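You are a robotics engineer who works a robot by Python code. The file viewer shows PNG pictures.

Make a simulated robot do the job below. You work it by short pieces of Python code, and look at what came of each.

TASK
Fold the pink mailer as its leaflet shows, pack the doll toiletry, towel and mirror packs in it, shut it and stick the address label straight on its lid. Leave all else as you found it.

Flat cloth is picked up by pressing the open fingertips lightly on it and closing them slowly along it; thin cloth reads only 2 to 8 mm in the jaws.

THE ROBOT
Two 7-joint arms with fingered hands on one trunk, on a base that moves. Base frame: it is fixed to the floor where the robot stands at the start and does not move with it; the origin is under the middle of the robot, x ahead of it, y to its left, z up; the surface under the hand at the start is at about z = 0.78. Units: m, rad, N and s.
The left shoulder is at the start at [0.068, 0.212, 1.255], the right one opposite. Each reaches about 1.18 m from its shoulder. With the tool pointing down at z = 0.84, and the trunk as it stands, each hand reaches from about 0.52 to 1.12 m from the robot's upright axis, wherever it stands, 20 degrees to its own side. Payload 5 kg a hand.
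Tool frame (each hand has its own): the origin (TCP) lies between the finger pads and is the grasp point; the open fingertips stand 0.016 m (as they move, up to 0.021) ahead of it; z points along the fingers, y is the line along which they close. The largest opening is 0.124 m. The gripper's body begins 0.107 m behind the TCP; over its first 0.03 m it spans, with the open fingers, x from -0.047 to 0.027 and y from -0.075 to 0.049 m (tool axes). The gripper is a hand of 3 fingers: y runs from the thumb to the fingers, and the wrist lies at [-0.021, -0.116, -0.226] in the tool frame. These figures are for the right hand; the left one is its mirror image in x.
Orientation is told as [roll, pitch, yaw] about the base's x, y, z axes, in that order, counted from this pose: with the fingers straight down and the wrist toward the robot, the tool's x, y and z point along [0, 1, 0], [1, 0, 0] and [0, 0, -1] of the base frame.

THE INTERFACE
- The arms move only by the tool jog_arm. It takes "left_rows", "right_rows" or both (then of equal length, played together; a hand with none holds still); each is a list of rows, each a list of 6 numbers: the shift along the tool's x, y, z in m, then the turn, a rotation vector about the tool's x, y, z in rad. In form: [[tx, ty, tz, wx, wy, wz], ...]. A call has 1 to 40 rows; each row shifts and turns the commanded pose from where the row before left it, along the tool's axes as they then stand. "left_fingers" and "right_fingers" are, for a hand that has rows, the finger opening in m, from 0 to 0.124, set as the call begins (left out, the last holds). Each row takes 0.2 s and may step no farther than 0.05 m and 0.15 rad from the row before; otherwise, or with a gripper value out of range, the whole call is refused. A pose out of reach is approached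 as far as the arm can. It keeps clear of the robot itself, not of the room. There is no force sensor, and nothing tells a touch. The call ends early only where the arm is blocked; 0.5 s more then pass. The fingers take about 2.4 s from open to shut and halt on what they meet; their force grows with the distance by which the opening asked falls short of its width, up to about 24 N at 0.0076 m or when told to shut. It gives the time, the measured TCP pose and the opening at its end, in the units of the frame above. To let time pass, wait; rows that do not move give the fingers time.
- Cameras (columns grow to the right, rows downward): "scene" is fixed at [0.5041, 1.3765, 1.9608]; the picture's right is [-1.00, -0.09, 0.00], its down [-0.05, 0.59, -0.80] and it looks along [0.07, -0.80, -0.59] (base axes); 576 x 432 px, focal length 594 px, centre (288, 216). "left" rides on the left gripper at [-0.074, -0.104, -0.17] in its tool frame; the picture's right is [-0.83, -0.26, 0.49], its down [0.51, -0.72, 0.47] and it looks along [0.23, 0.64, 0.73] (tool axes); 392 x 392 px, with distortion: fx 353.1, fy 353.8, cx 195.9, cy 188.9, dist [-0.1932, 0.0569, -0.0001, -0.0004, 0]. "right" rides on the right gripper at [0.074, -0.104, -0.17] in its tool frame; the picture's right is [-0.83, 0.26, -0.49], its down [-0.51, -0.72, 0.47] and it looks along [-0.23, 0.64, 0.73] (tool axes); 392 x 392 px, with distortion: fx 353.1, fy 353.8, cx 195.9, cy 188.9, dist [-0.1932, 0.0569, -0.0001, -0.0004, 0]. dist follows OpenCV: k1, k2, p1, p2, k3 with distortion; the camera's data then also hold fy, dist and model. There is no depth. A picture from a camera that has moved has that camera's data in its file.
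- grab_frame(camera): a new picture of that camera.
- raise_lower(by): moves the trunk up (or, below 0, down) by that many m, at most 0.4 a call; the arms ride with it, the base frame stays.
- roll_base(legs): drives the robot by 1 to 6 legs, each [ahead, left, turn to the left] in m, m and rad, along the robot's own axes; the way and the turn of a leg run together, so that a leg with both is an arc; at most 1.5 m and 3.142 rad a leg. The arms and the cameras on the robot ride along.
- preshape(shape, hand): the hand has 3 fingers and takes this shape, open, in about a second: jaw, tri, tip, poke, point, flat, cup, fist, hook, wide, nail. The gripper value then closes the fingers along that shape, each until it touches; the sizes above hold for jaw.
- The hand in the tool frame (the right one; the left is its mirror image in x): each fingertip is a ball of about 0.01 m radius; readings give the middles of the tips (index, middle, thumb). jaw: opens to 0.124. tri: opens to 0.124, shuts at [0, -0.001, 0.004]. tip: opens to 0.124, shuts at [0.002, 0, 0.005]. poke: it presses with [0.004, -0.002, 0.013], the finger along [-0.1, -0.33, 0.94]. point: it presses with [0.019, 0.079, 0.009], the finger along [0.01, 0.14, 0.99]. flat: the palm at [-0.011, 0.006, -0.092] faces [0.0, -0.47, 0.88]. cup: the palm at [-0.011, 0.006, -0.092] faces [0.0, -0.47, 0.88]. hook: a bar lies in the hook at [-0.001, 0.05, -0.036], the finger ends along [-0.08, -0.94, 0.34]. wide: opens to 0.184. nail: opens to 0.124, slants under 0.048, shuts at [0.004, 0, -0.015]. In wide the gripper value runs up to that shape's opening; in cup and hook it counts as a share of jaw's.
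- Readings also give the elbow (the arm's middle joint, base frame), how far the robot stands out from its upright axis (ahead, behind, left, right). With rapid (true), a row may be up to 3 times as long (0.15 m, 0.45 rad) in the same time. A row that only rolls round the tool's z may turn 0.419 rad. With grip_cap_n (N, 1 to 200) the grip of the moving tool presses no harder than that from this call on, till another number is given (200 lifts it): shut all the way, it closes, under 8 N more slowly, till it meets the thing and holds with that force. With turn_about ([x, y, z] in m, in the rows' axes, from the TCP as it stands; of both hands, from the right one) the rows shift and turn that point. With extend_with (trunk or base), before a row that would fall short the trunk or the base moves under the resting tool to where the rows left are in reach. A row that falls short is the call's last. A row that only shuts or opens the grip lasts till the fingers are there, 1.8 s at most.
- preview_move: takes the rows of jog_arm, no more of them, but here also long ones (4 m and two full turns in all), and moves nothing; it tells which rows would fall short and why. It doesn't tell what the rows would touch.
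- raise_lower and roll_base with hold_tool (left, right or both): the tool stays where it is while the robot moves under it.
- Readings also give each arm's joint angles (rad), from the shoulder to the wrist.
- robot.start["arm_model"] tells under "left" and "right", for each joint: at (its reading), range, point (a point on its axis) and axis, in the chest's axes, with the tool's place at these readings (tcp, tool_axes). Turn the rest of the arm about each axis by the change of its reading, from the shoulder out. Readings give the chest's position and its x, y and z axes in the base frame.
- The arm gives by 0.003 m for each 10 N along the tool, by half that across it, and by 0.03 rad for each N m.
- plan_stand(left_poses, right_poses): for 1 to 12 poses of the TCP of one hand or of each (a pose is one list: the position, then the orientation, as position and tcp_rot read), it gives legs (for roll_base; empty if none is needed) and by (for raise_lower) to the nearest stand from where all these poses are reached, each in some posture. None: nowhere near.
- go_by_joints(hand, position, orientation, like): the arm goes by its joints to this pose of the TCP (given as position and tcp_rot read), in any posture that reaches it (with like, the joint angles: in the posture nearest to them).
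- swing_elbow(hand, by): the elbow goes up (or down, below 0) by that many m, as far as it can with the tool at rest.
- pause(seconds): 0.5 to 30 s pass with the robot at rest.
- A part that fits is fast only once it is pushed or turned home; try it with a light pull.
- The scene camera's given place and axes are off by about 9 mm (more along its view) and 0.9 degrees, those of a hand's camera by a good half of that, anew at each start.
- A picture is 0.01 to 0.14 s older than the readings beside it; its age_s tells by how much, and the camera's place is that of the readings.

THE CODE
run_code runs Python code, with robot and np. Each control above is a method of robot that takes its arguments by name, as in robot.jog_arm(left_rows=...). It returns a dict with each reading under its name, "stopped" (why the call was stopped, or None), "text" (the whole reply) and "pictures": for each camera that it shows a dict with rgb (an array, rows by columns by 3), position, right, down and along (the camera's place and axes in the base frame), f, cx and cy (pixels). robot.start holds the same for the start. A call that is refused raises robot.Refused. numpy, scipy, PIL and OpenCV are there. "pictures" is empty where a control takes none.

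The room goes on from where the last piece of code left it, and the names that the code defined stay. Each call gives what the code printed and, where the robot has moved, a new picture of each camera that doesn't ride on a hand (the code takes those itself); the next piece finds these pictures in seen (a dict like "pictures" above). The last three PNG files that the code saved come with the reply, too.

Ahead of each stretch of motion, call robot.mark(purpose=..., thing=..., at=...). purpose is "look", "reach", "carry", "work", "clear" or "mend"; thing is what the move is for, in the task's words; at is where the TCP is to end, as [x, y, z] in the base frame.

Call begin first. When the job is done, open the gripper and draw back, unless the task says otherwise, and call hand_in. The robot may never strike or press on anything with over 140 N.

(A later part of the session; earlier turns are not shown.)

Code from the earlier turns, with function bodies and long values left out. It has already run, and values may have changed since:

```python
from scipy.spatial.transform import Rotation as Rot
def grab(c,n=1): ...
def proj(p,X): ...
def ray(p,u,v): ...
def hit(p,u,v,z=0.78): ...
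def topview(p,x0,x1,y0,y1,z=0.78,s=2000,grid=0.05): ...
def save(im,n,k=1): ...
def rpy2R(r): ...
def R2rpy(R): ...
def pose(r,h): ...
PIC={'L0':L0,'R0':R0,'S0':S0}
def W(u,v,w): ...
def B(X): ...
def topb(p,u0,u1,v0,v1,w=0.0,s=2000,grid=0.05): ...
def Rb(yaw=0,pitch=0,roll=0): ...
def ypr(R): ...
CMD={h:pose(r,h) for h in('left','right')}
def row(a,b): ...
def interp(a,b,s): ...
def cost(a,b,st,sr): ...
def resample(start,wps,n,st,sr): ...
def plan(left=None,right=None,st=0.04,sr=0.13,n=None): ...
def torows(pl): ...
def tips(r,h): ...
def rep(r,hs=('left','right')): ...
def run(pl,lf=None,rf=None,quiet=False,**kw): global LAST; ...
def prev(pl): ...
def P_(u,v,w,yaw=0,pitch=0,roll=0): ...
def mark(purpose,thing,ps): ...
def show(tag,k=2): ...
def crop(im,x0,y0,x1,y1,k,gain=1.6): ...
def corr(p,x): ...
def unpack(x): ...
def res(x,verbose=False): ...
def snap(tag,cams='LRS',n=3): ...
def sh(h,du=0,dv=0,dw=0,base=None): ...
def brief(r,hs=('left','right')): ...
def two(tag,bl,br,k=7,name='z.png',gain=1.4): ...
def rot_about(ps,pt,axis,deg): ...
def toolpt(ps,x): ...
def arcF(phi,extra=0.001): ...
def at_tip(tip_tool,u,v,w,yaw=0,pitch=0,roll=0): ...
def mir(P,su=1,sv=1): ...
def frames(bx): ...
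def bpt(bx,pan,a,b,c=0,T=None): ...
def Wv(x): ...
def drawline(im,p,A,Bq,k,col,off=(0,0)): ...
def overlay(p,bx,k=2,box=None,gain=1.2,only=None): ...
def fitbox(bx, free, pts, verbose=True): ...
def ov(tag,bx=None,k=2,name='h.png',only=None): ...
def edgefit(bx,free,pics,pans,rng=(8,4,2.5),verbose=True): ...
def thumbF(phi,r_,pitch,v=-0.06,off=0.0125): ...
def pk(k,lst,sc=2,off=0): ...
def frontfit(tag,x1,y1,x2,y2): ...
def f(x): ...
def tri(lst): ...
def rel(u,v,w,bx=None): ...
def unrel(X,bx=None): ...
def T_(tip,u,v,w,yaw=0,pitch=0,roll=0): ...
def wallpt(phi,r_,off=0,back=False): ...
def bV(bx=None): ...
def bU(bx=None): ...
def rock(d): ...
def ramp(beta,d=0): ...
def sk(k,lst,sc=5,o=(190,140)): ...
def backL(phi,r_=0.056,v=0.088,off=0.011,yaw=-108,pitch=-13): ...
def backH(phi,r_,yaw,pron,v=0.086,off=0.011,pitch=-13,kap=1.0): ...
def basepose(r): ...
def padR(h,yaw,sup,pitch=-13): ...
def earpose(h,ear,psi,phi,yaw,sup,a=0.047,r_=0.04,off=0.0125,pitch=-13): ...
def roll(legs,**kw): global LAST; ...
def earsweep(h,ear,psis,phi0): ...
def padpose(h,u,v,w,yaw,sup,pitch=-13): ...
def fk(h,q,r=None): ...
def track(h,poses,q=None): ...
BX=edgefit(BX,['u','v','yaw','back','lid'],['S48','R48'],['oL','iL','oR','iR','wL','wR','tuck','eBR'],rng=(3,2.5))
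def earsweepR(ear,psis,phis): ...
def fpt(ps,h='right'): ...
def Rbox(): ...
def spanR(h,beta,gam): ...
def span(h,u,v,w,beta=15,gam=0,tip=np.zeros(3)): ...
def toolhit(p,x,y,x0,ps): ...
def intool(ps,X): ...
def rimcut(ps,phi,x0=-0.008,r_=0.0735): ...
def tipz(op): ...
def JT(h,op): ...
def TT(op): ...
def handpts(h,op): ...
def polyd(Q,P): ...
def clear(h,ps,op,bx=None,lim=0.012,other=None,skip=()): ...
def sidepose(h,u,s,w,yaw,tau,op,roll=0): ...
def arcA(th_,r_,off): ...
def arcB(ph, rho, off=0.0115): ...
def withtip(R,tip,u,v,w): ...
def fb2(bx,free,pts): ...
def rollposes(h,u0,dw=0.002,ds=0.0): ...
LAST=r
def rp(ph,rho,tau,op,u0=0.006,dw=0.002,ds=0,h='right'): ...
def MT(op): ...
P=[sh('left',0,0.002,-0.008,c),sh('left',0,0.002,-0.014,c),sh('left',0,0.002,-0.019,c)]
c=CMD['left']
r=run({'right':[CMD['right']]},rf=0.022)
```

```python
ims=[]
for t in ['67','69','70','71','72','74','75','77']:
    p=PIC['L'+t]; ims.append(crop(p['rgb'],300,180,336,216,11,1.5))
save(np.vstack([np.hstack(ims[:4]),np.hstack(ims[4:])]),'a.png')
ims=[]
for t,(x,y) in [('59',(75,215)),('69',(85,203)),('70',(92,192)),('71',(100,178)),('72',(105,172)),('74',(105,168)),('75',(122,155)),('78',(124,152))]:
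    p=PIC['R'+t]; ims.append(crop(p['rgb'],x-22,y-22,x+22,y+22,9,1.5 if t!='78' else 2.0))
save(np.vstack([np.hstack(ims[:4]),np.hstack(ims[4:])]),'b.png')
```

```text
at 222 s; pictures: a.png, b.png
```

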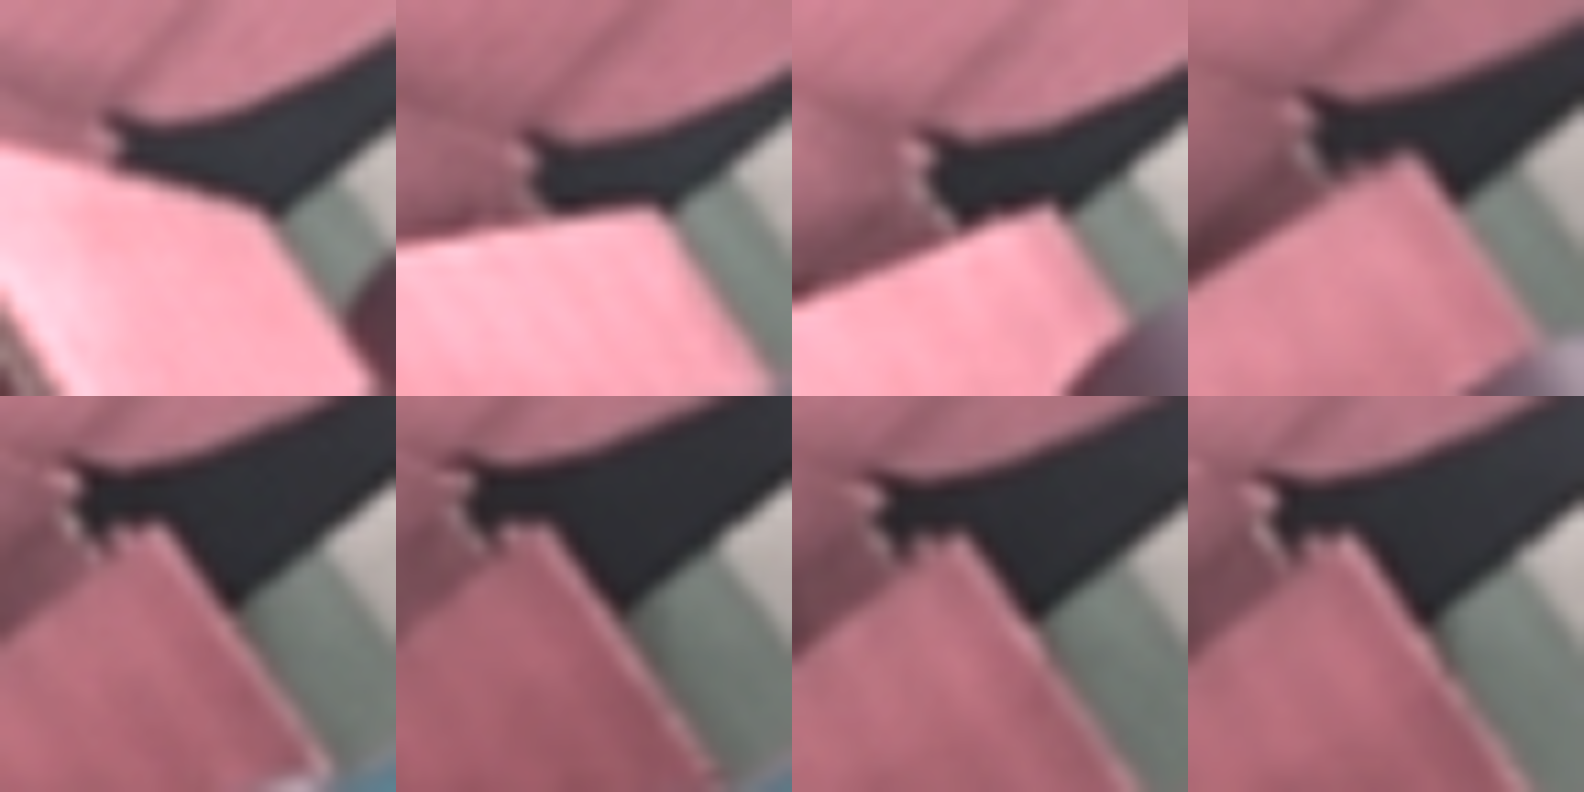

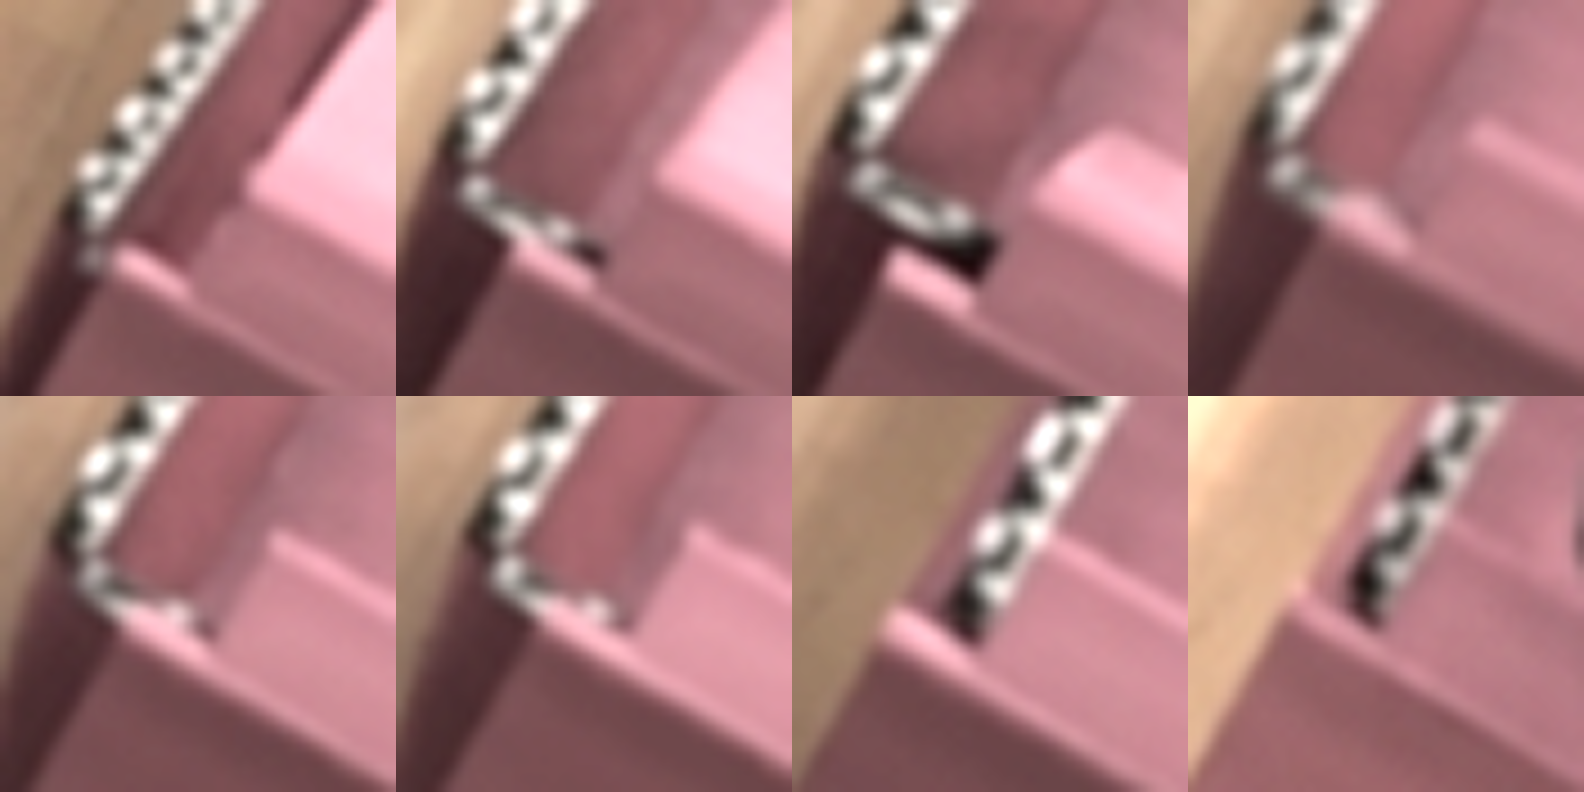

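```python
def edgey(k,xs,y0,y1):
    im=PIC[k]['rgb'].astype(float); s=im.sum(2)+30; pkk=(im[...,0]-im[...,1])/s; out=[]
    for x in xs:
        f=pkk[y0:y1,x]; lo=f[:2].mean(); hi=f[-2:].mean(); out.append(y0+np.clip((hi-f)/(hi-lo),0,1).sum())
    return np.array(out)
for t in ['76','77','78','79','80','81']:
    print(t,edgey('S'+t,[370,371,372,373],206,212).round(2))
# outer wall height from the right camera
p=PIC['R76']; 
def hgt(p,bot,top,w0=0.0005):
    X=hit(p,*bot,z=0.78+w0); d=ray(p,*top); o=p['position']
    t=((X-o)[:2]@d[:2])/(d[:2]@d[:2]); Y=o+t*d; return unrel(B(X)).round(4),unrel(B(Y)).round(4)
print(hgt(p,(50+(858-750)/5,100+660/5),(50+(1052-750)/5,100+293/5)))
print(hgt(PIC['R74'],(50+(820-750)/5,130+522/5),(50+(985-750)/5,130+205/5)))
```

```text
76 [207.76 207.93 207.79 207.72]
77 [207.7  207.87 207.8  207.71]
78 [208.12 208.19 208.32 208.24]
79 [208.24 208.29 208.37 208.39]
80 [208.21 208.3  208.43 208.55]
81 [208.2  208.31 208.42 208.42]
(array([-0.077 , -0.1201,  0.0005]), array([-0.078 , -0.1201,  0.0746]))
(array([-0.0787, -0.1167,  0.0005]), array([-0.0791, -0.1167,  0.0732]))
at 222 s; pictures: none, as the robot has not moved
```

```python
BX.update(u=-0.1763,v=0.0112,yaw=1.0,back=84.6,front=90,bR=55,iR=118)
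h='left'; op=0.095; pR=pose(LAST,'right')
U1=span('left',0.055,-0.108,0.106,50,2,MT(op)); U2=span('left',0.053,-0.07,0.12,49,2,MT(op)); U3=span('left',0.045,0.07,0.112,48,2,MT(op)); HE=span('left',0.041,0.1115,0.098,48,2,MT(op))
PB=[interp(CMD['left'],U1,0.5),U1]+resample(U1,[U2,U3,HE],7,0.04,0.13)
for p in PB: print(np.round(unrel(B(p[0]+p[1]@MT(op))),3),clear(h,p,op,other=(pR,0.022)))
r=prev({'left':PB}); assert 'every row' in r['text']
mark('mend','left back ear of the mailer, to tip the back wall upright',HE)
r=run({'left':PB})
snap('82',n=5); ov('82',BX)
save(crop(PIC['S82']['rgb'],320,180,430,310,7,1.3),'s.png')
pL=pose(LAST,'left'); print(unrel(B(pL[0]+np.array(LAST['left_fingertips'])@pL[1].T)).round(4))
```

```text
[ 0.055 -0.109  0.091] midT-iR:-2 midT-bR:-2 midT-oR:4 midT-eBR:6 th-OTHERpalm:15
[ 0.055 -0.108  0.106] idxT-OTHERpalm:16
[ 0.053 -0.078  0.117] idxT-OTHERpalm:9
[ 0.052 -0.047  0.119] idxT-OTHERpalm:13
[ 0.05  -0.014  0.117] 
[0.048 0.018 0.115] 
[0.046 0.05  0.113] 
[0.044 0.081 0.108] 
[0.041 0.112 0.098] 
every row is in reach
left fingertips at the last pose, as now bent (base frame): [[0.419, -0.006, 0.894], [0.424, 0.012, 0.878], [0.31, 0.032, 0.889]]
t 224.7 stopped None
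left [-0.1967  0.1139  0.1132] [ -0.9   0.  -41.5] err mm [-2.  -1.6  1.1] deg 0.5 open 0.0961 elbow [-0.54  0.62  0.1 ] q [0.922, 0.469, -0.799, 2.112, 0.485, -1.121, 1.26]
   tips [[-0.1402, 0.1028, 0.1154], [-0.1386, 0.1217, 0.0986], [-0.2541, 0.1119, 0.1103]]
EXTRA ["left joints allow a turn about the tool's z of: [0.873, -1.92]"]
[[ 0.0377  0.091   0.1154]
 [ 0.0396  0.1099  0.0986]
 [-0.076   0.102   0.1103]]
at 225 s; pictures: scene, h.png, s.png
```

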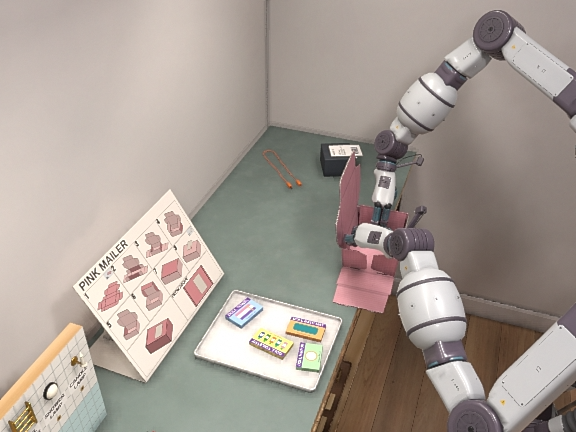

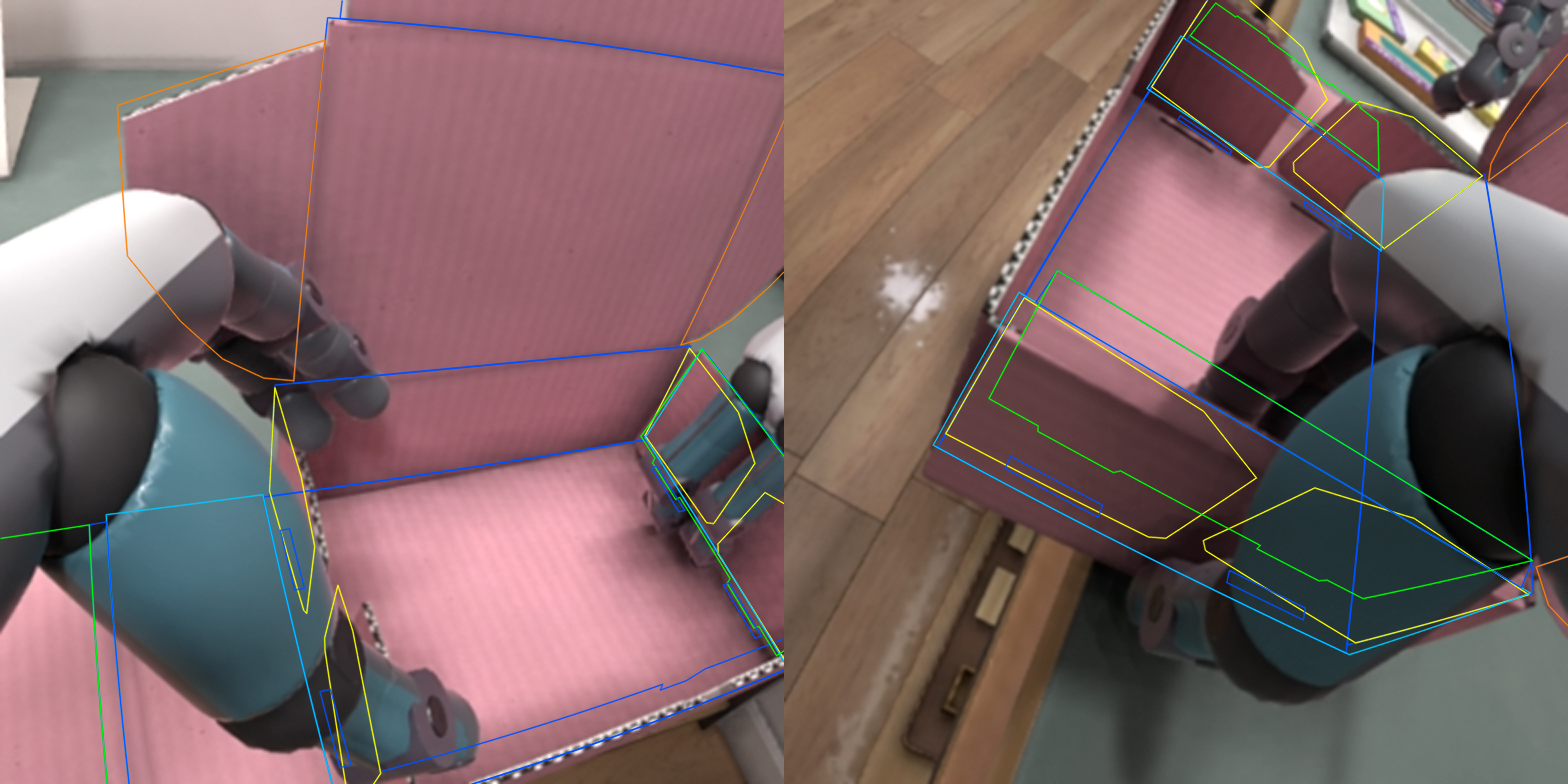

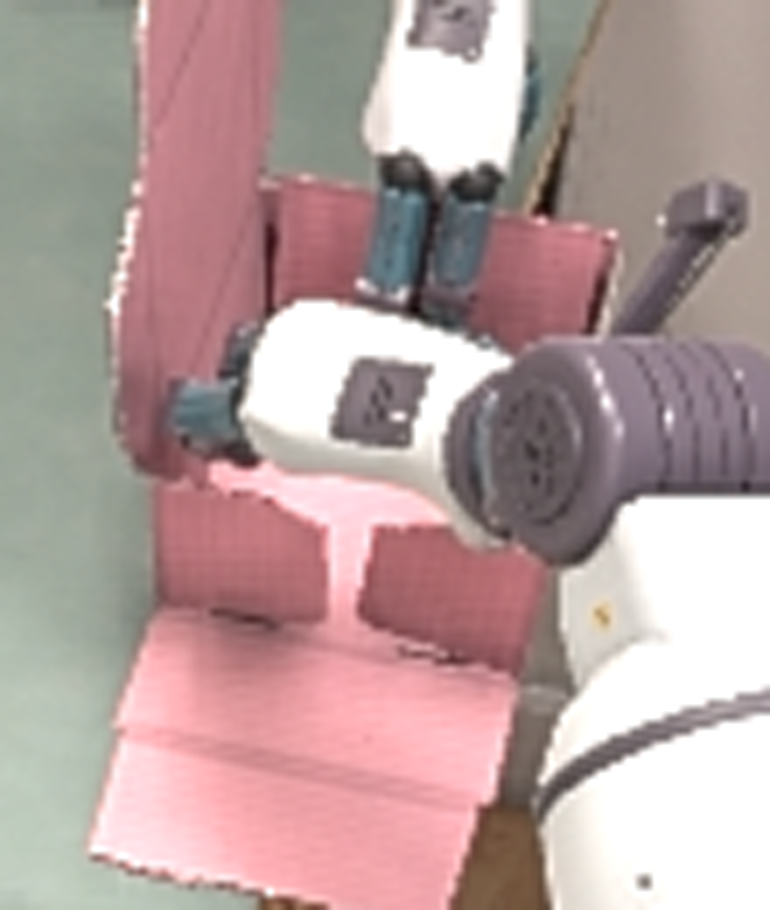

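```python
b2=edgefit(dict(BX),['u','v','yaw','back'],['S82','L82'],['lid','tuck','wL','wR','oL','iL'],rng=(8,4,2.5))
b2.update(front=85.5,eBL=96,eFL=103)
save(np.hstack([overlay(PIC['L82'],b2,4,box=(100,160,260,392),gain=1.6,only=['eBL','eFL','back','front','base']),crop(PIC['L82']['rgb'],100,160,260,392,4,1.8)]),'a.png')
save(np.hstack([overlay(PIC['S82'],b2,10,box=(330,230,410,300)),overlay(PIC['R82'],b2,4,box=(150,0,350,175),gain=1.5,only=['eBL','eFL','back','front','base'])]),'s.png')
```

```text
{'u': -0.1777, 'v': 0.0066, 'yaw': 2.8234, 'back': 84.1949} n 133 med res 0.68
at 225 s; pictures: a.png, s.png
```

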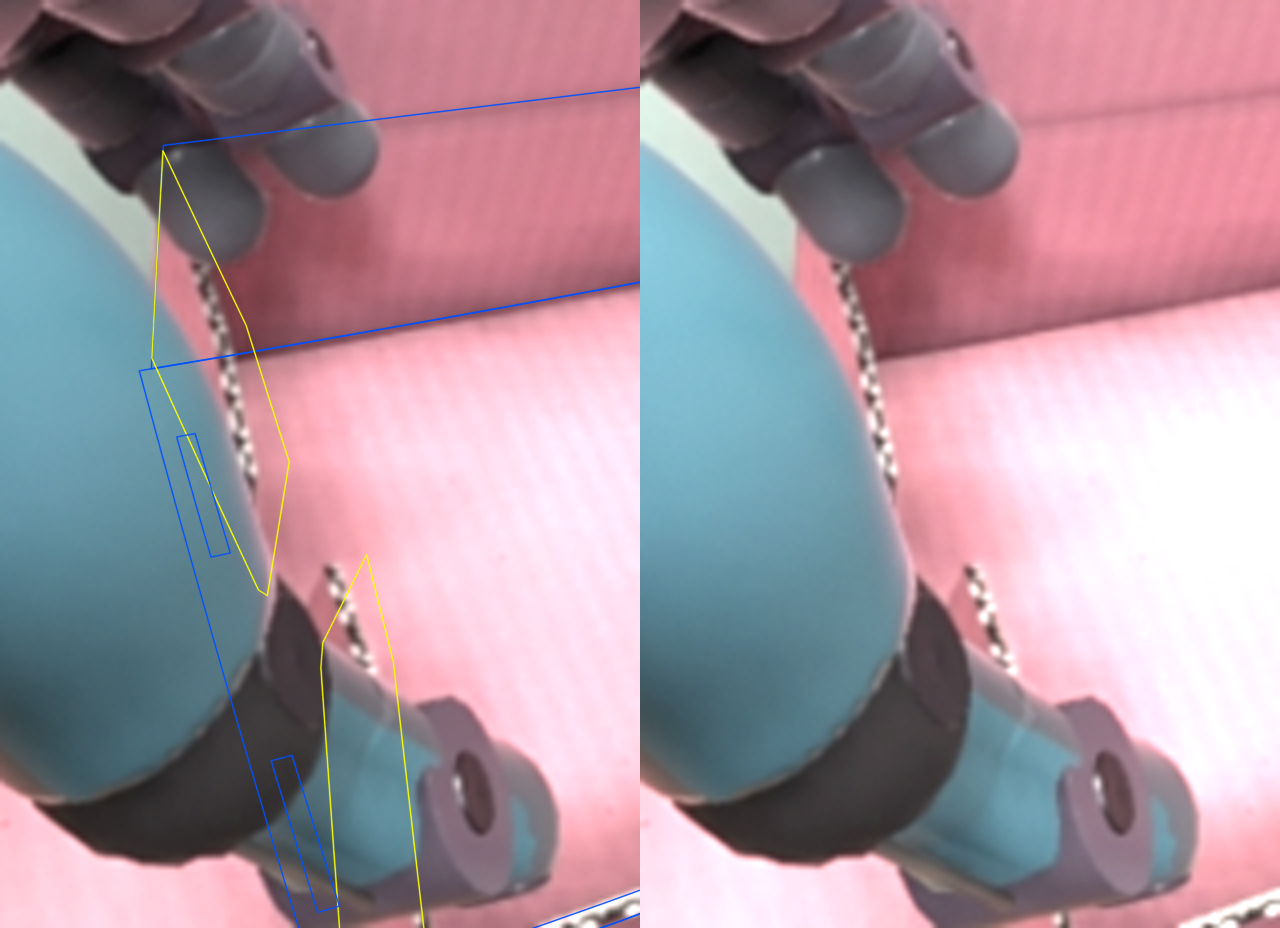

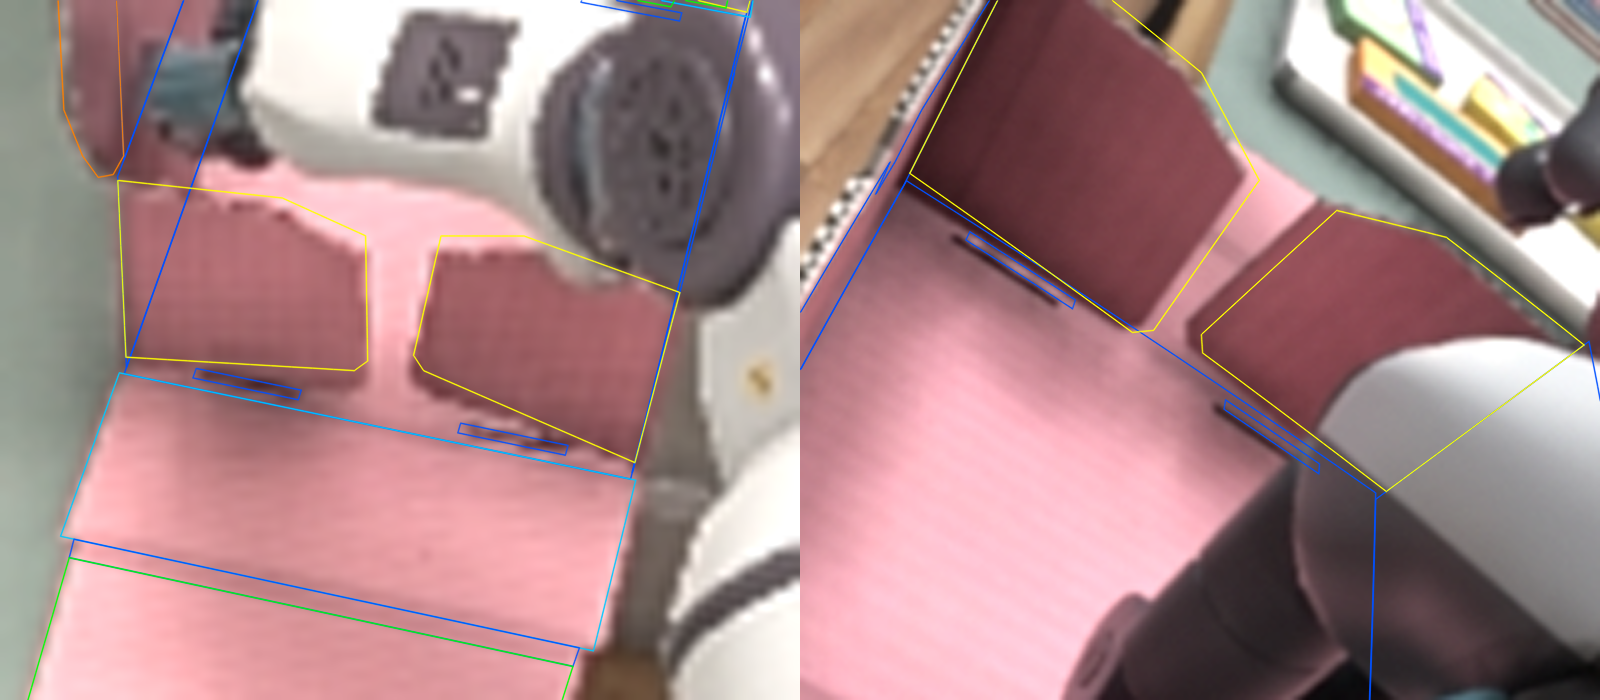

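```python
BX.update(u=-0.1777,v=0.0085,yaw=2.7,back=84.3,front=85.5,eBL=90,eFL=96)
p=PIC['L82']
for nm,(x,y),w in [('b1',(200,268),0.073),('b2',(222,345),0.0732),('btip',(252,485),0.0633),('ftip',(330,568),0.062),('f2',(372,670),0.0725),('f3',(420,922),0.0725)]:
    print(nm,unrel(B(hit(p,100+x/4,160+y/4,0.78+w))).round(4))
pL=pose(LAST,'left'); TP=pL[0]+np.array(LAST['left_fingertips'])@pL[1].T
print(unrel(B(TP)).round(4)); print(((proj(p,TP)-[100,160])*4).round(0))
```

```text
b1 [0.051  0.1111 0.073 ]
b2 [0.0323 0.1115 0.0732]
btip [0.0074 0.1114 0.0633]
ftip [-0.0113  0.102   0.062 ]
f2 [-0.0352  0.1039  0.0725]
f3 [-0.0756  0.1099  0.0725]
[[ 0.0419  0.0924  0.1154]
 [ 0.0444  0.1113  0.0986]
 [-0.0714  0.1069  0.1103]]
[[337. 143.]
 [220. 209.]
 [488. 813.]]
at 225 s; pictures: none, as the robot has not moved
```

```python
def twotip(R0,A_t,B_t,A_w,B_w):
    a=R0@(A_t-B_t); b=A_w-B_w; a/=np.linalg.norm(a); b=b/np.linalg.norm(b); ax=np.cross(a,b); R=Rot.from_rotvec(ax/max(np.linalg.norm(ax),1e-9)*np.arcsin(np.linalg.norm(ax))).as_matrix()@R0
    return ((A_w+B_w)/2-R@(A_t+B_t)/2,R)
h='left'; pR=pose(LAST,'right')
def earpress(w,op,du=0.0): 
    return twotip(CMD['left'][1],MT(op),TT(op),Wv(rel(0.041+du,0.1113+0.001,w)),Wv(rel(-0.043+du,0.105+0.001,w)))
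E0=earpress(0.093,0.0635); E1=earpress(0.083,0.0635); E2=earpress(0.072,0.049)
print(np.round(row(CMD['left'],E0),4))
for p,o in((E0,0.0635),(E1,0.0635)): print(clear(h,p,o),unrel(B(p[0]+p[1]@MT(o))).round(4),unrel(B(p[0]+p[1]@TT(o))).round(4))
pl={'left':[interp(CMD['left'],E0,0.35),interp(CMD['left'],E0,0.7),E0]}; r=prev(pl); assert 'every row' in r['text']
mark('mend','left ears of the mailer, pressed down to stand front and back wall upright',E2)
r=run(pl,lf=0.0635)
snap('83',n=4,cams='L')
p=PIC['L83']; pL=pose(LAST,'left'); TP=pL[0]+np.array(LAST['left_fingertips'])@pL[1].T; print(unrel(B(TP)).round(4))
save(overlay(p,dict(BX,v=0.0066),4,box=(80,130,280,392),gain=1.6,only=['eBL','eFL','back','front','base']),'a.png')
```

```text
[ 0.0063  0.0101  0.0089 -0.1033  0.0187  0.0845]
midT-eBL:8 thT-eFL:9 [0.0415 0.1123 0.093 ] [-0.0435  0.106   0.093 ]
midT-eBL:-2 thT-eFL:-1 [0.0415 0.1123 0.083 ] [-0.0435  0.106   0.083 ]
every row is in reach
left fingertips at the last pose, as now bent (base frame): [[0.427, -0.009, 0.891], [0.436, 0.008, 0.875], [0.32, 0.028, 0.87]]
t 226.0 stopped None
left [-0.1878  0.1144  0.1011] [ -0.7  -7.8 -40.6] err mm [-3.2  0.3 -0.1] deg 0.4 open 0.0632 elbow [-0.56  0.62  0.09] q [0.874, 0.471, -0.813, 2.107, 0.344, -1.014, 1.229]
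   tips [[-0.1487, 0.1048, 0.1085], [-0.1456, 0.1224, 0.0934], [-0.2287, 0.1122, 0.0924]]
EXTRA ["left joints allow a turn about the tool's z of: [5.76, -1.222]"]
[[ 0.0335  0.0949  0.1085]
 [ 0.0375  0.1123  0.0934]
 [-0.0461  0.1059  0.0924]]
at 226 s; pictures: scene, a.png
```

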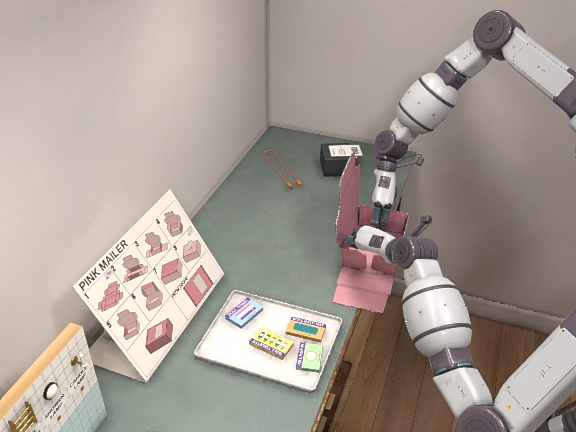

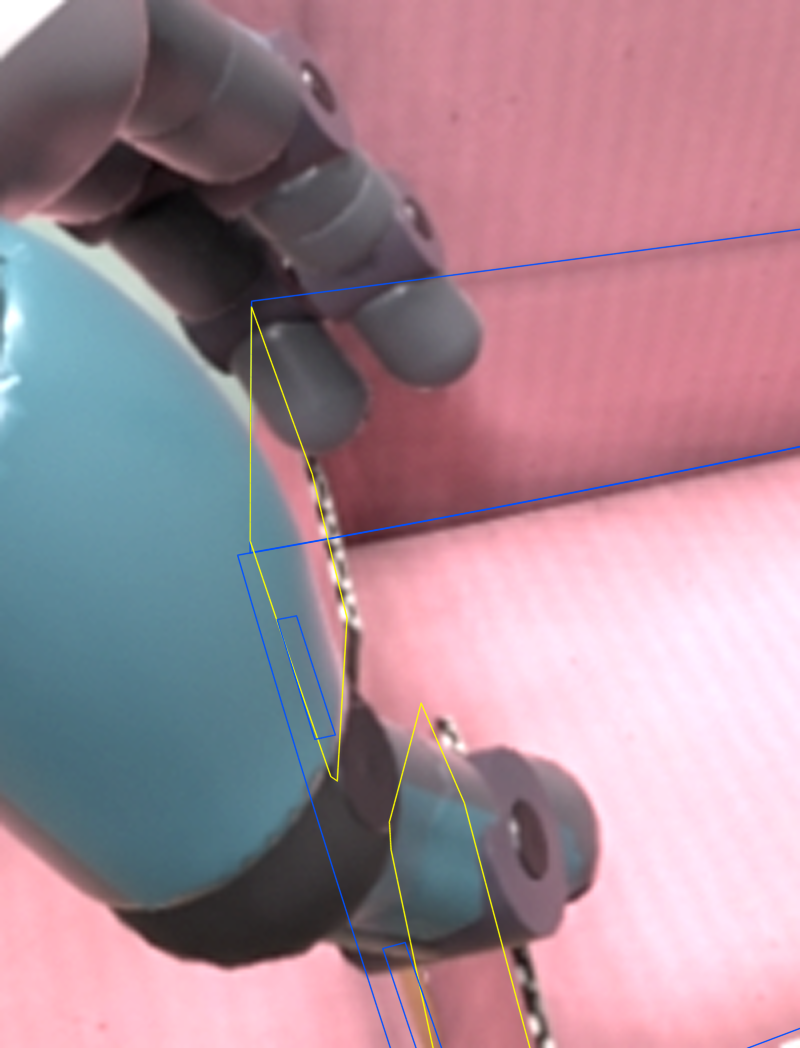

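```python
E1=earpress(0.082,0.0635,0.003); E2=earpress(0.072,0.049,0.003)
mark('mend','left ears of the mailer, pressed down to stand front and back wall upright',E2)
r=run({'left':[E1]},quiet=True)
r=run({'left':[interp(E1,E2,0.5),E2,E2]},lf=0.049); print(r['left_fingertips'])
pL=pose(LAST,'left'); TP=pL[0]+np.array(LAST['left_fingertips'])@pL[1].T; print(unrel(B(TP)).round(4))
snap('84',n=5)
b2=edgefit(dict(BX,back=88),['u','v','yaw','back'],['S84'],['lid','tuck','wL','wR','oL','iL'],rng=(10,5,2.5))
b2.update(front=90)
ov('84',b2)
save(crop(PIC['S84']['rgb'],320,180,430,310,7,1.3),'s.png')
```

```text
t 228.0 stopped None
left [-0.186   0.1126  0.0843] [ -2.2 -10.1 -40.5] err mm [-4.  -1.6  4.1] deg 1.0 open 0.0443 elbow [-0.57  0.63  0.09] q [0.864, 0.483, -0.833, 2.075, 0.325, -0.93, 1.204]
   tips [[-0.1555, 0.1027, 0.0925], [-0.152, 0.1202, 0.0775], [-0.2102, 0.1109, 0.0804]]
EXTRA ["left joints allow a turn about the tool's z of: [5.76, -1.396]"]
[[-0.0084, 0.0318, 0.0036], [0.015, 0.0319, 0.0038], [-0.0022, -0.0245, 0.0014]]
[[ 0.0266  0.093   0.0925]
 [ 0.0309  0.1104  0.0775]
 [-0.0277  0.1038  0.0804]]
{'u': -0.1773, 'v': 0.0087, 'yaw': 2.8023, 'back': 91.0367} n 118 med res 0.35
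at 228 s; pictures: scene, h.png, s.png
```

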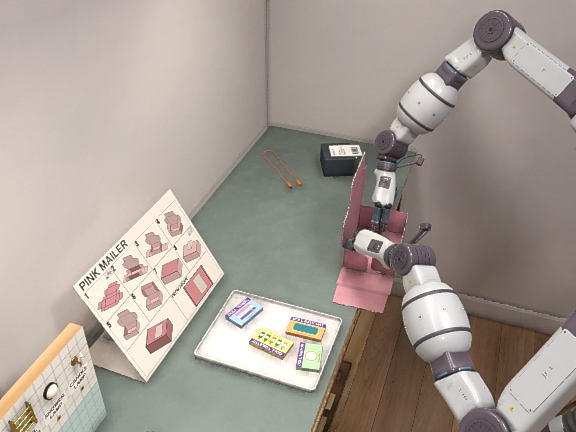

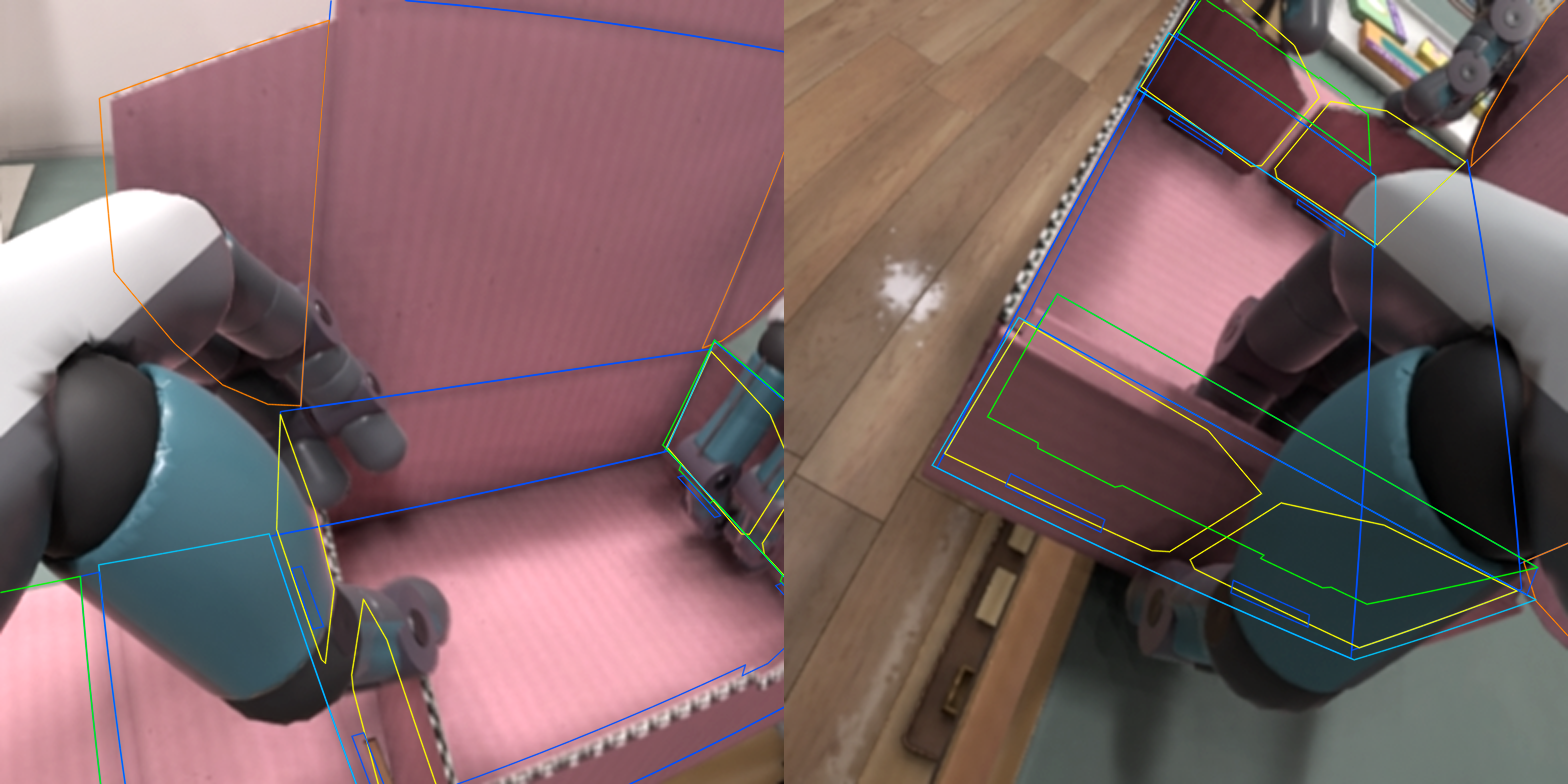

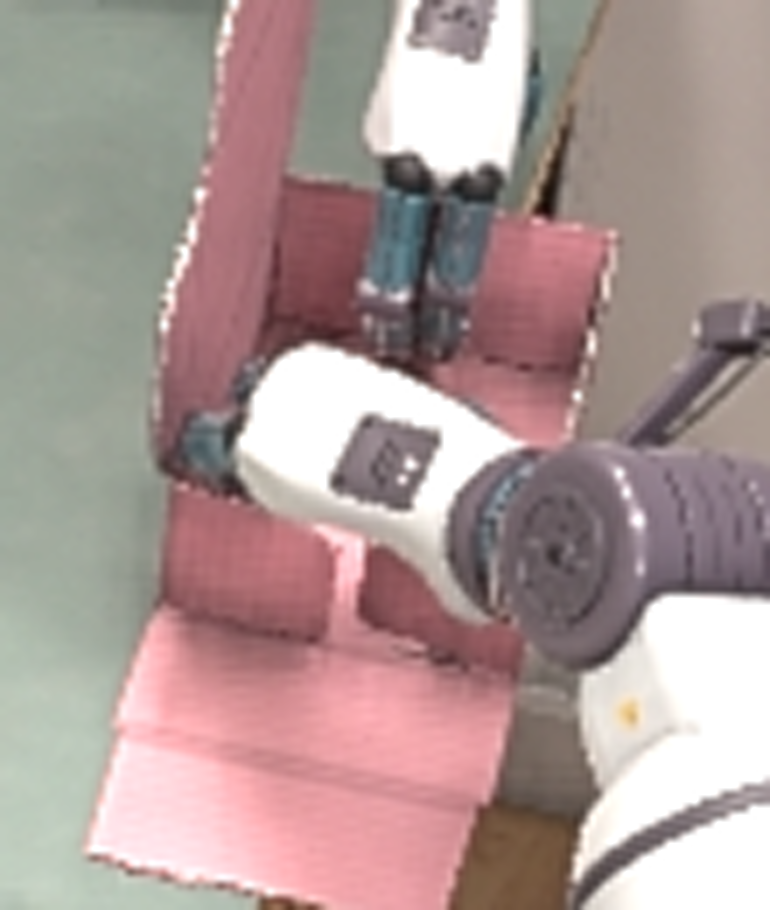

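```python
BX.update(b2); BX.update(front=90,back=90.5)
pR=pose(LAST,'right'); print(unrel(B(pR[0]+np.array(LAST['right_fingertips'])@pR[1].T)).round(4))
c=CMD['right']; d=Wv(rel(0,-0.0035,0))-Wv(rel(0,0,0)); tgt=(c[0]+d,Rot.from_euler('z',1.5,degrees=True).as_matrix()@c[1])
mark('work','press the foot of the right inner wall out so its tabs drop into the slots',tgt)
r=run({'right':[tgt,tgt,tgt,tgt,tgt]},rf=0.0,grip_cap_n=10); print(r['right_fingertips'])
snap('85',n=8)
save(np.hstack([crop(PIC['L84']['rgb'],312,150,392,330,5,1.9),crop(PIC['L85']['rgb'],312,150,392,330,5,1.9),crop(PIC['R85']['rgb'],60,110,240,290,5,1.6)]),'a.png')
save(np.hstack([crop(PIC['S78']['rgb'],345,190,415,250,12,1.5),crop(PIC['S85']['rgb'],345,190,415,250,12,1.5)]),'s.png')
for t in ['82','84','85']: print(t,edgey('S'+t,[370,371,372],203,212).round(2))
```

```text
[[-0.0115 -0.0927  0.0188]
 [ 0.0117 -0.0932  0.0197]
 [-0.0047 -0.1306  0.021 ]]
t 229.9 stopped None
right [-0.1769 -0.1069  0.022 ] [91.5 -1.1 -0.2] err mm [-2.3 -0.4  0.3] deg 0.5 open 0.0141 elbow [-0.4  -0.31  0.6 ] q [-0.682, 2.407, 0.248, 1.639, 0.086, 0.66, 0.995]
   tips [[-0.1854, -0.0928, 0.0182], [-0.1609, -0.0897, 0.0184], [-0.1773, -0.1197, 0.0199]]
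EXTRA ["right joints allow a turn about the tool's z of: [3.491, -6.283]"]
[[0.0082, 0.0142, 0.0041], [-0.0164, 0.0166, 0.004], [0.0008, -0.0129, 0.0018]]
82 [206.69 206.81 206.93]
84 [207.04 207.07 207.12]
85 [205.84 206.23 206.29]
at 230 s; pictures: scene, a.png, s.png
```

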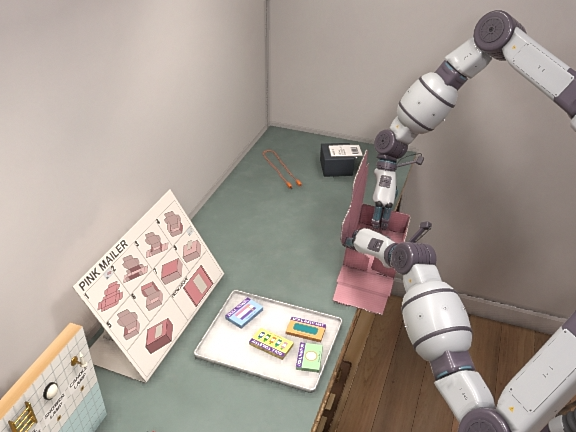

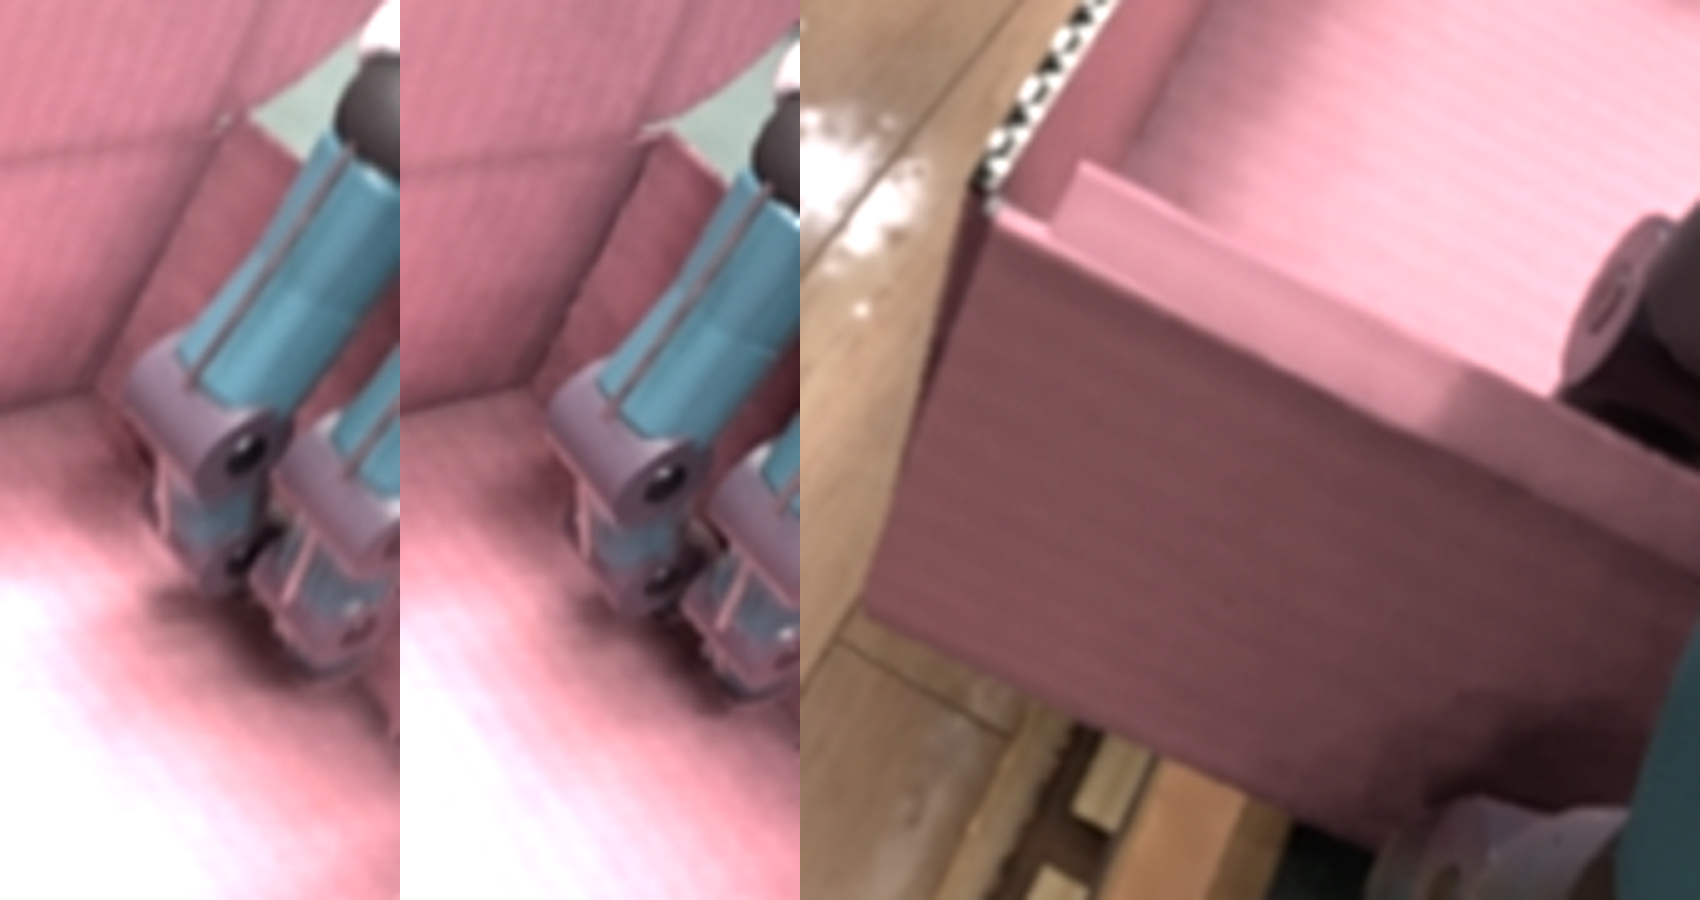

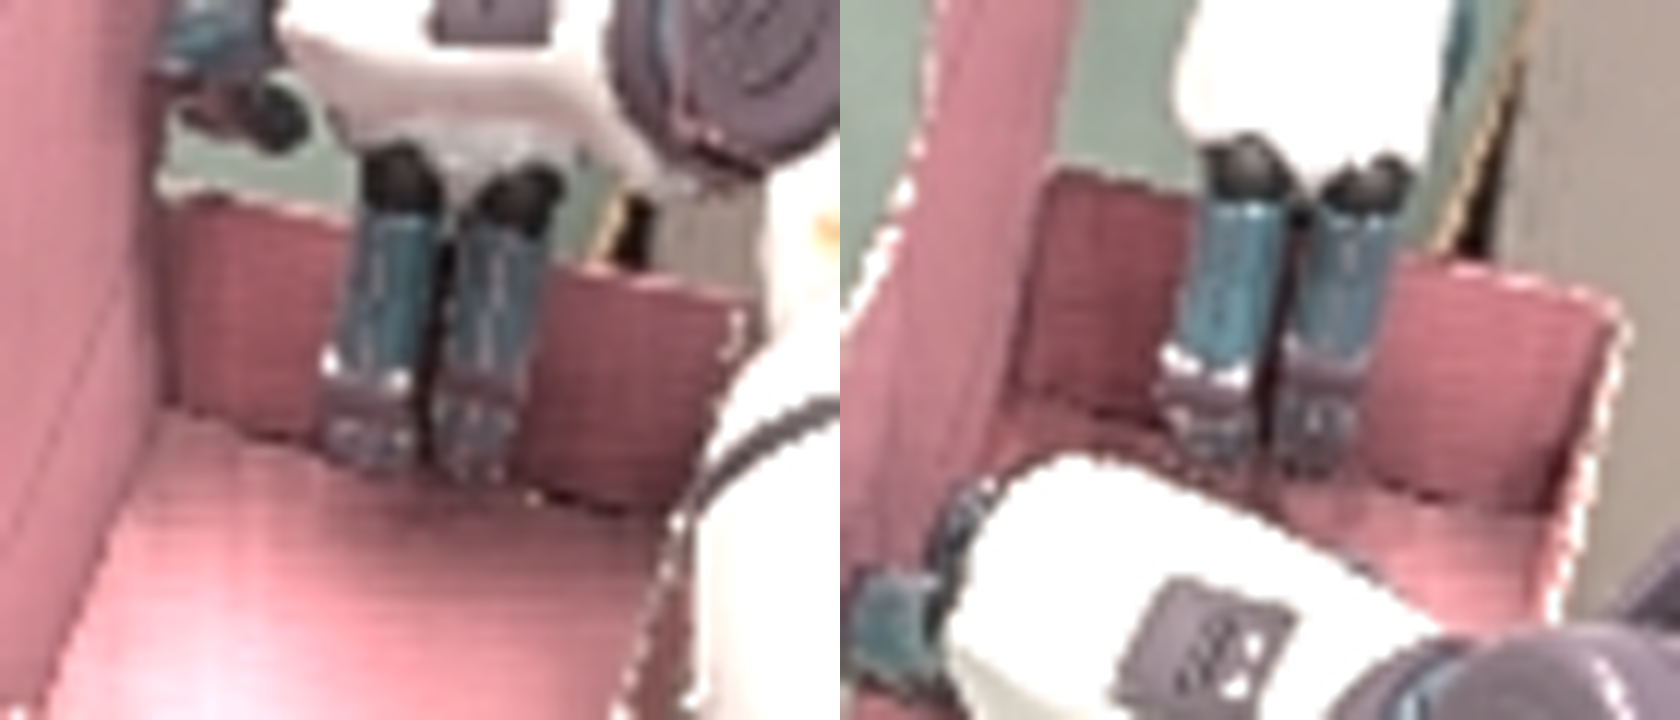

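```python
b2=edgefit(dict(BX,yaw=4),['u','v','yaw','back'],['S85'],['lid','tuck','wL','wR','oL','iL'],rng=(10,5,2.5))
b3=edgefit(dict(b2),['u','v','yaw','back','pitch'],['S85'],['lid','tuck','wL','wR','oL','iL'],rng=(5,2.5))
b2.update(front=87)
ov('85',b2)
save(np.hstack([overlay(PIC['S85'],b2,5,box=(320,140,430,320)),crop(PIC['S85']['rgb'],320,140,430,320,5,1.3)]),'s.png')
pL=pose(LAST,'left'); TP=pL[0]+np.array(LAST['left_fingertips'])@pL[1].T; print(unrel(B(TP),b2).round(4)); rep(LAST,('left',))
```

```text
{'u': -0.1787, 'v': 0.006, 'yaw': 2.0721, 'back': 91.3815} n 119 med res 0.84
{'u': -0.1793, 'v': 0.0094, 'yaw': 2.2064, 'back': 85.7287, 'pitch': -5.9091} n 116 med res 0.8
[[ 0.0318  0.0954  0.0979]
 [ 0.0341  0.1112  0.0828]
 [-0.0351  0.1058  0.0806]]
t 229.9 stopped None
left [-0.1838  0.1126  0.0899] [ -1.9 -10.2 -41. ] err mm [-1.9 -1.6  9.7] deg 1.1 open 0.0501 elbow [-0.57  0.62  0.09] q [0.864, 0.482, -0.827, 2.08, 0.326, -0.934, 1.21]
   tips [[-0.1504, 0.1025, 0.0979], [-0.1487, 0.1183, 0.0828], [-0.2176, 0.1104, 0.0806]]
EXTRA ["right joints allow a turn about the tool's z of: [3.491, -6.283]"]
at 230 s; pictures: h.png, s.png
```

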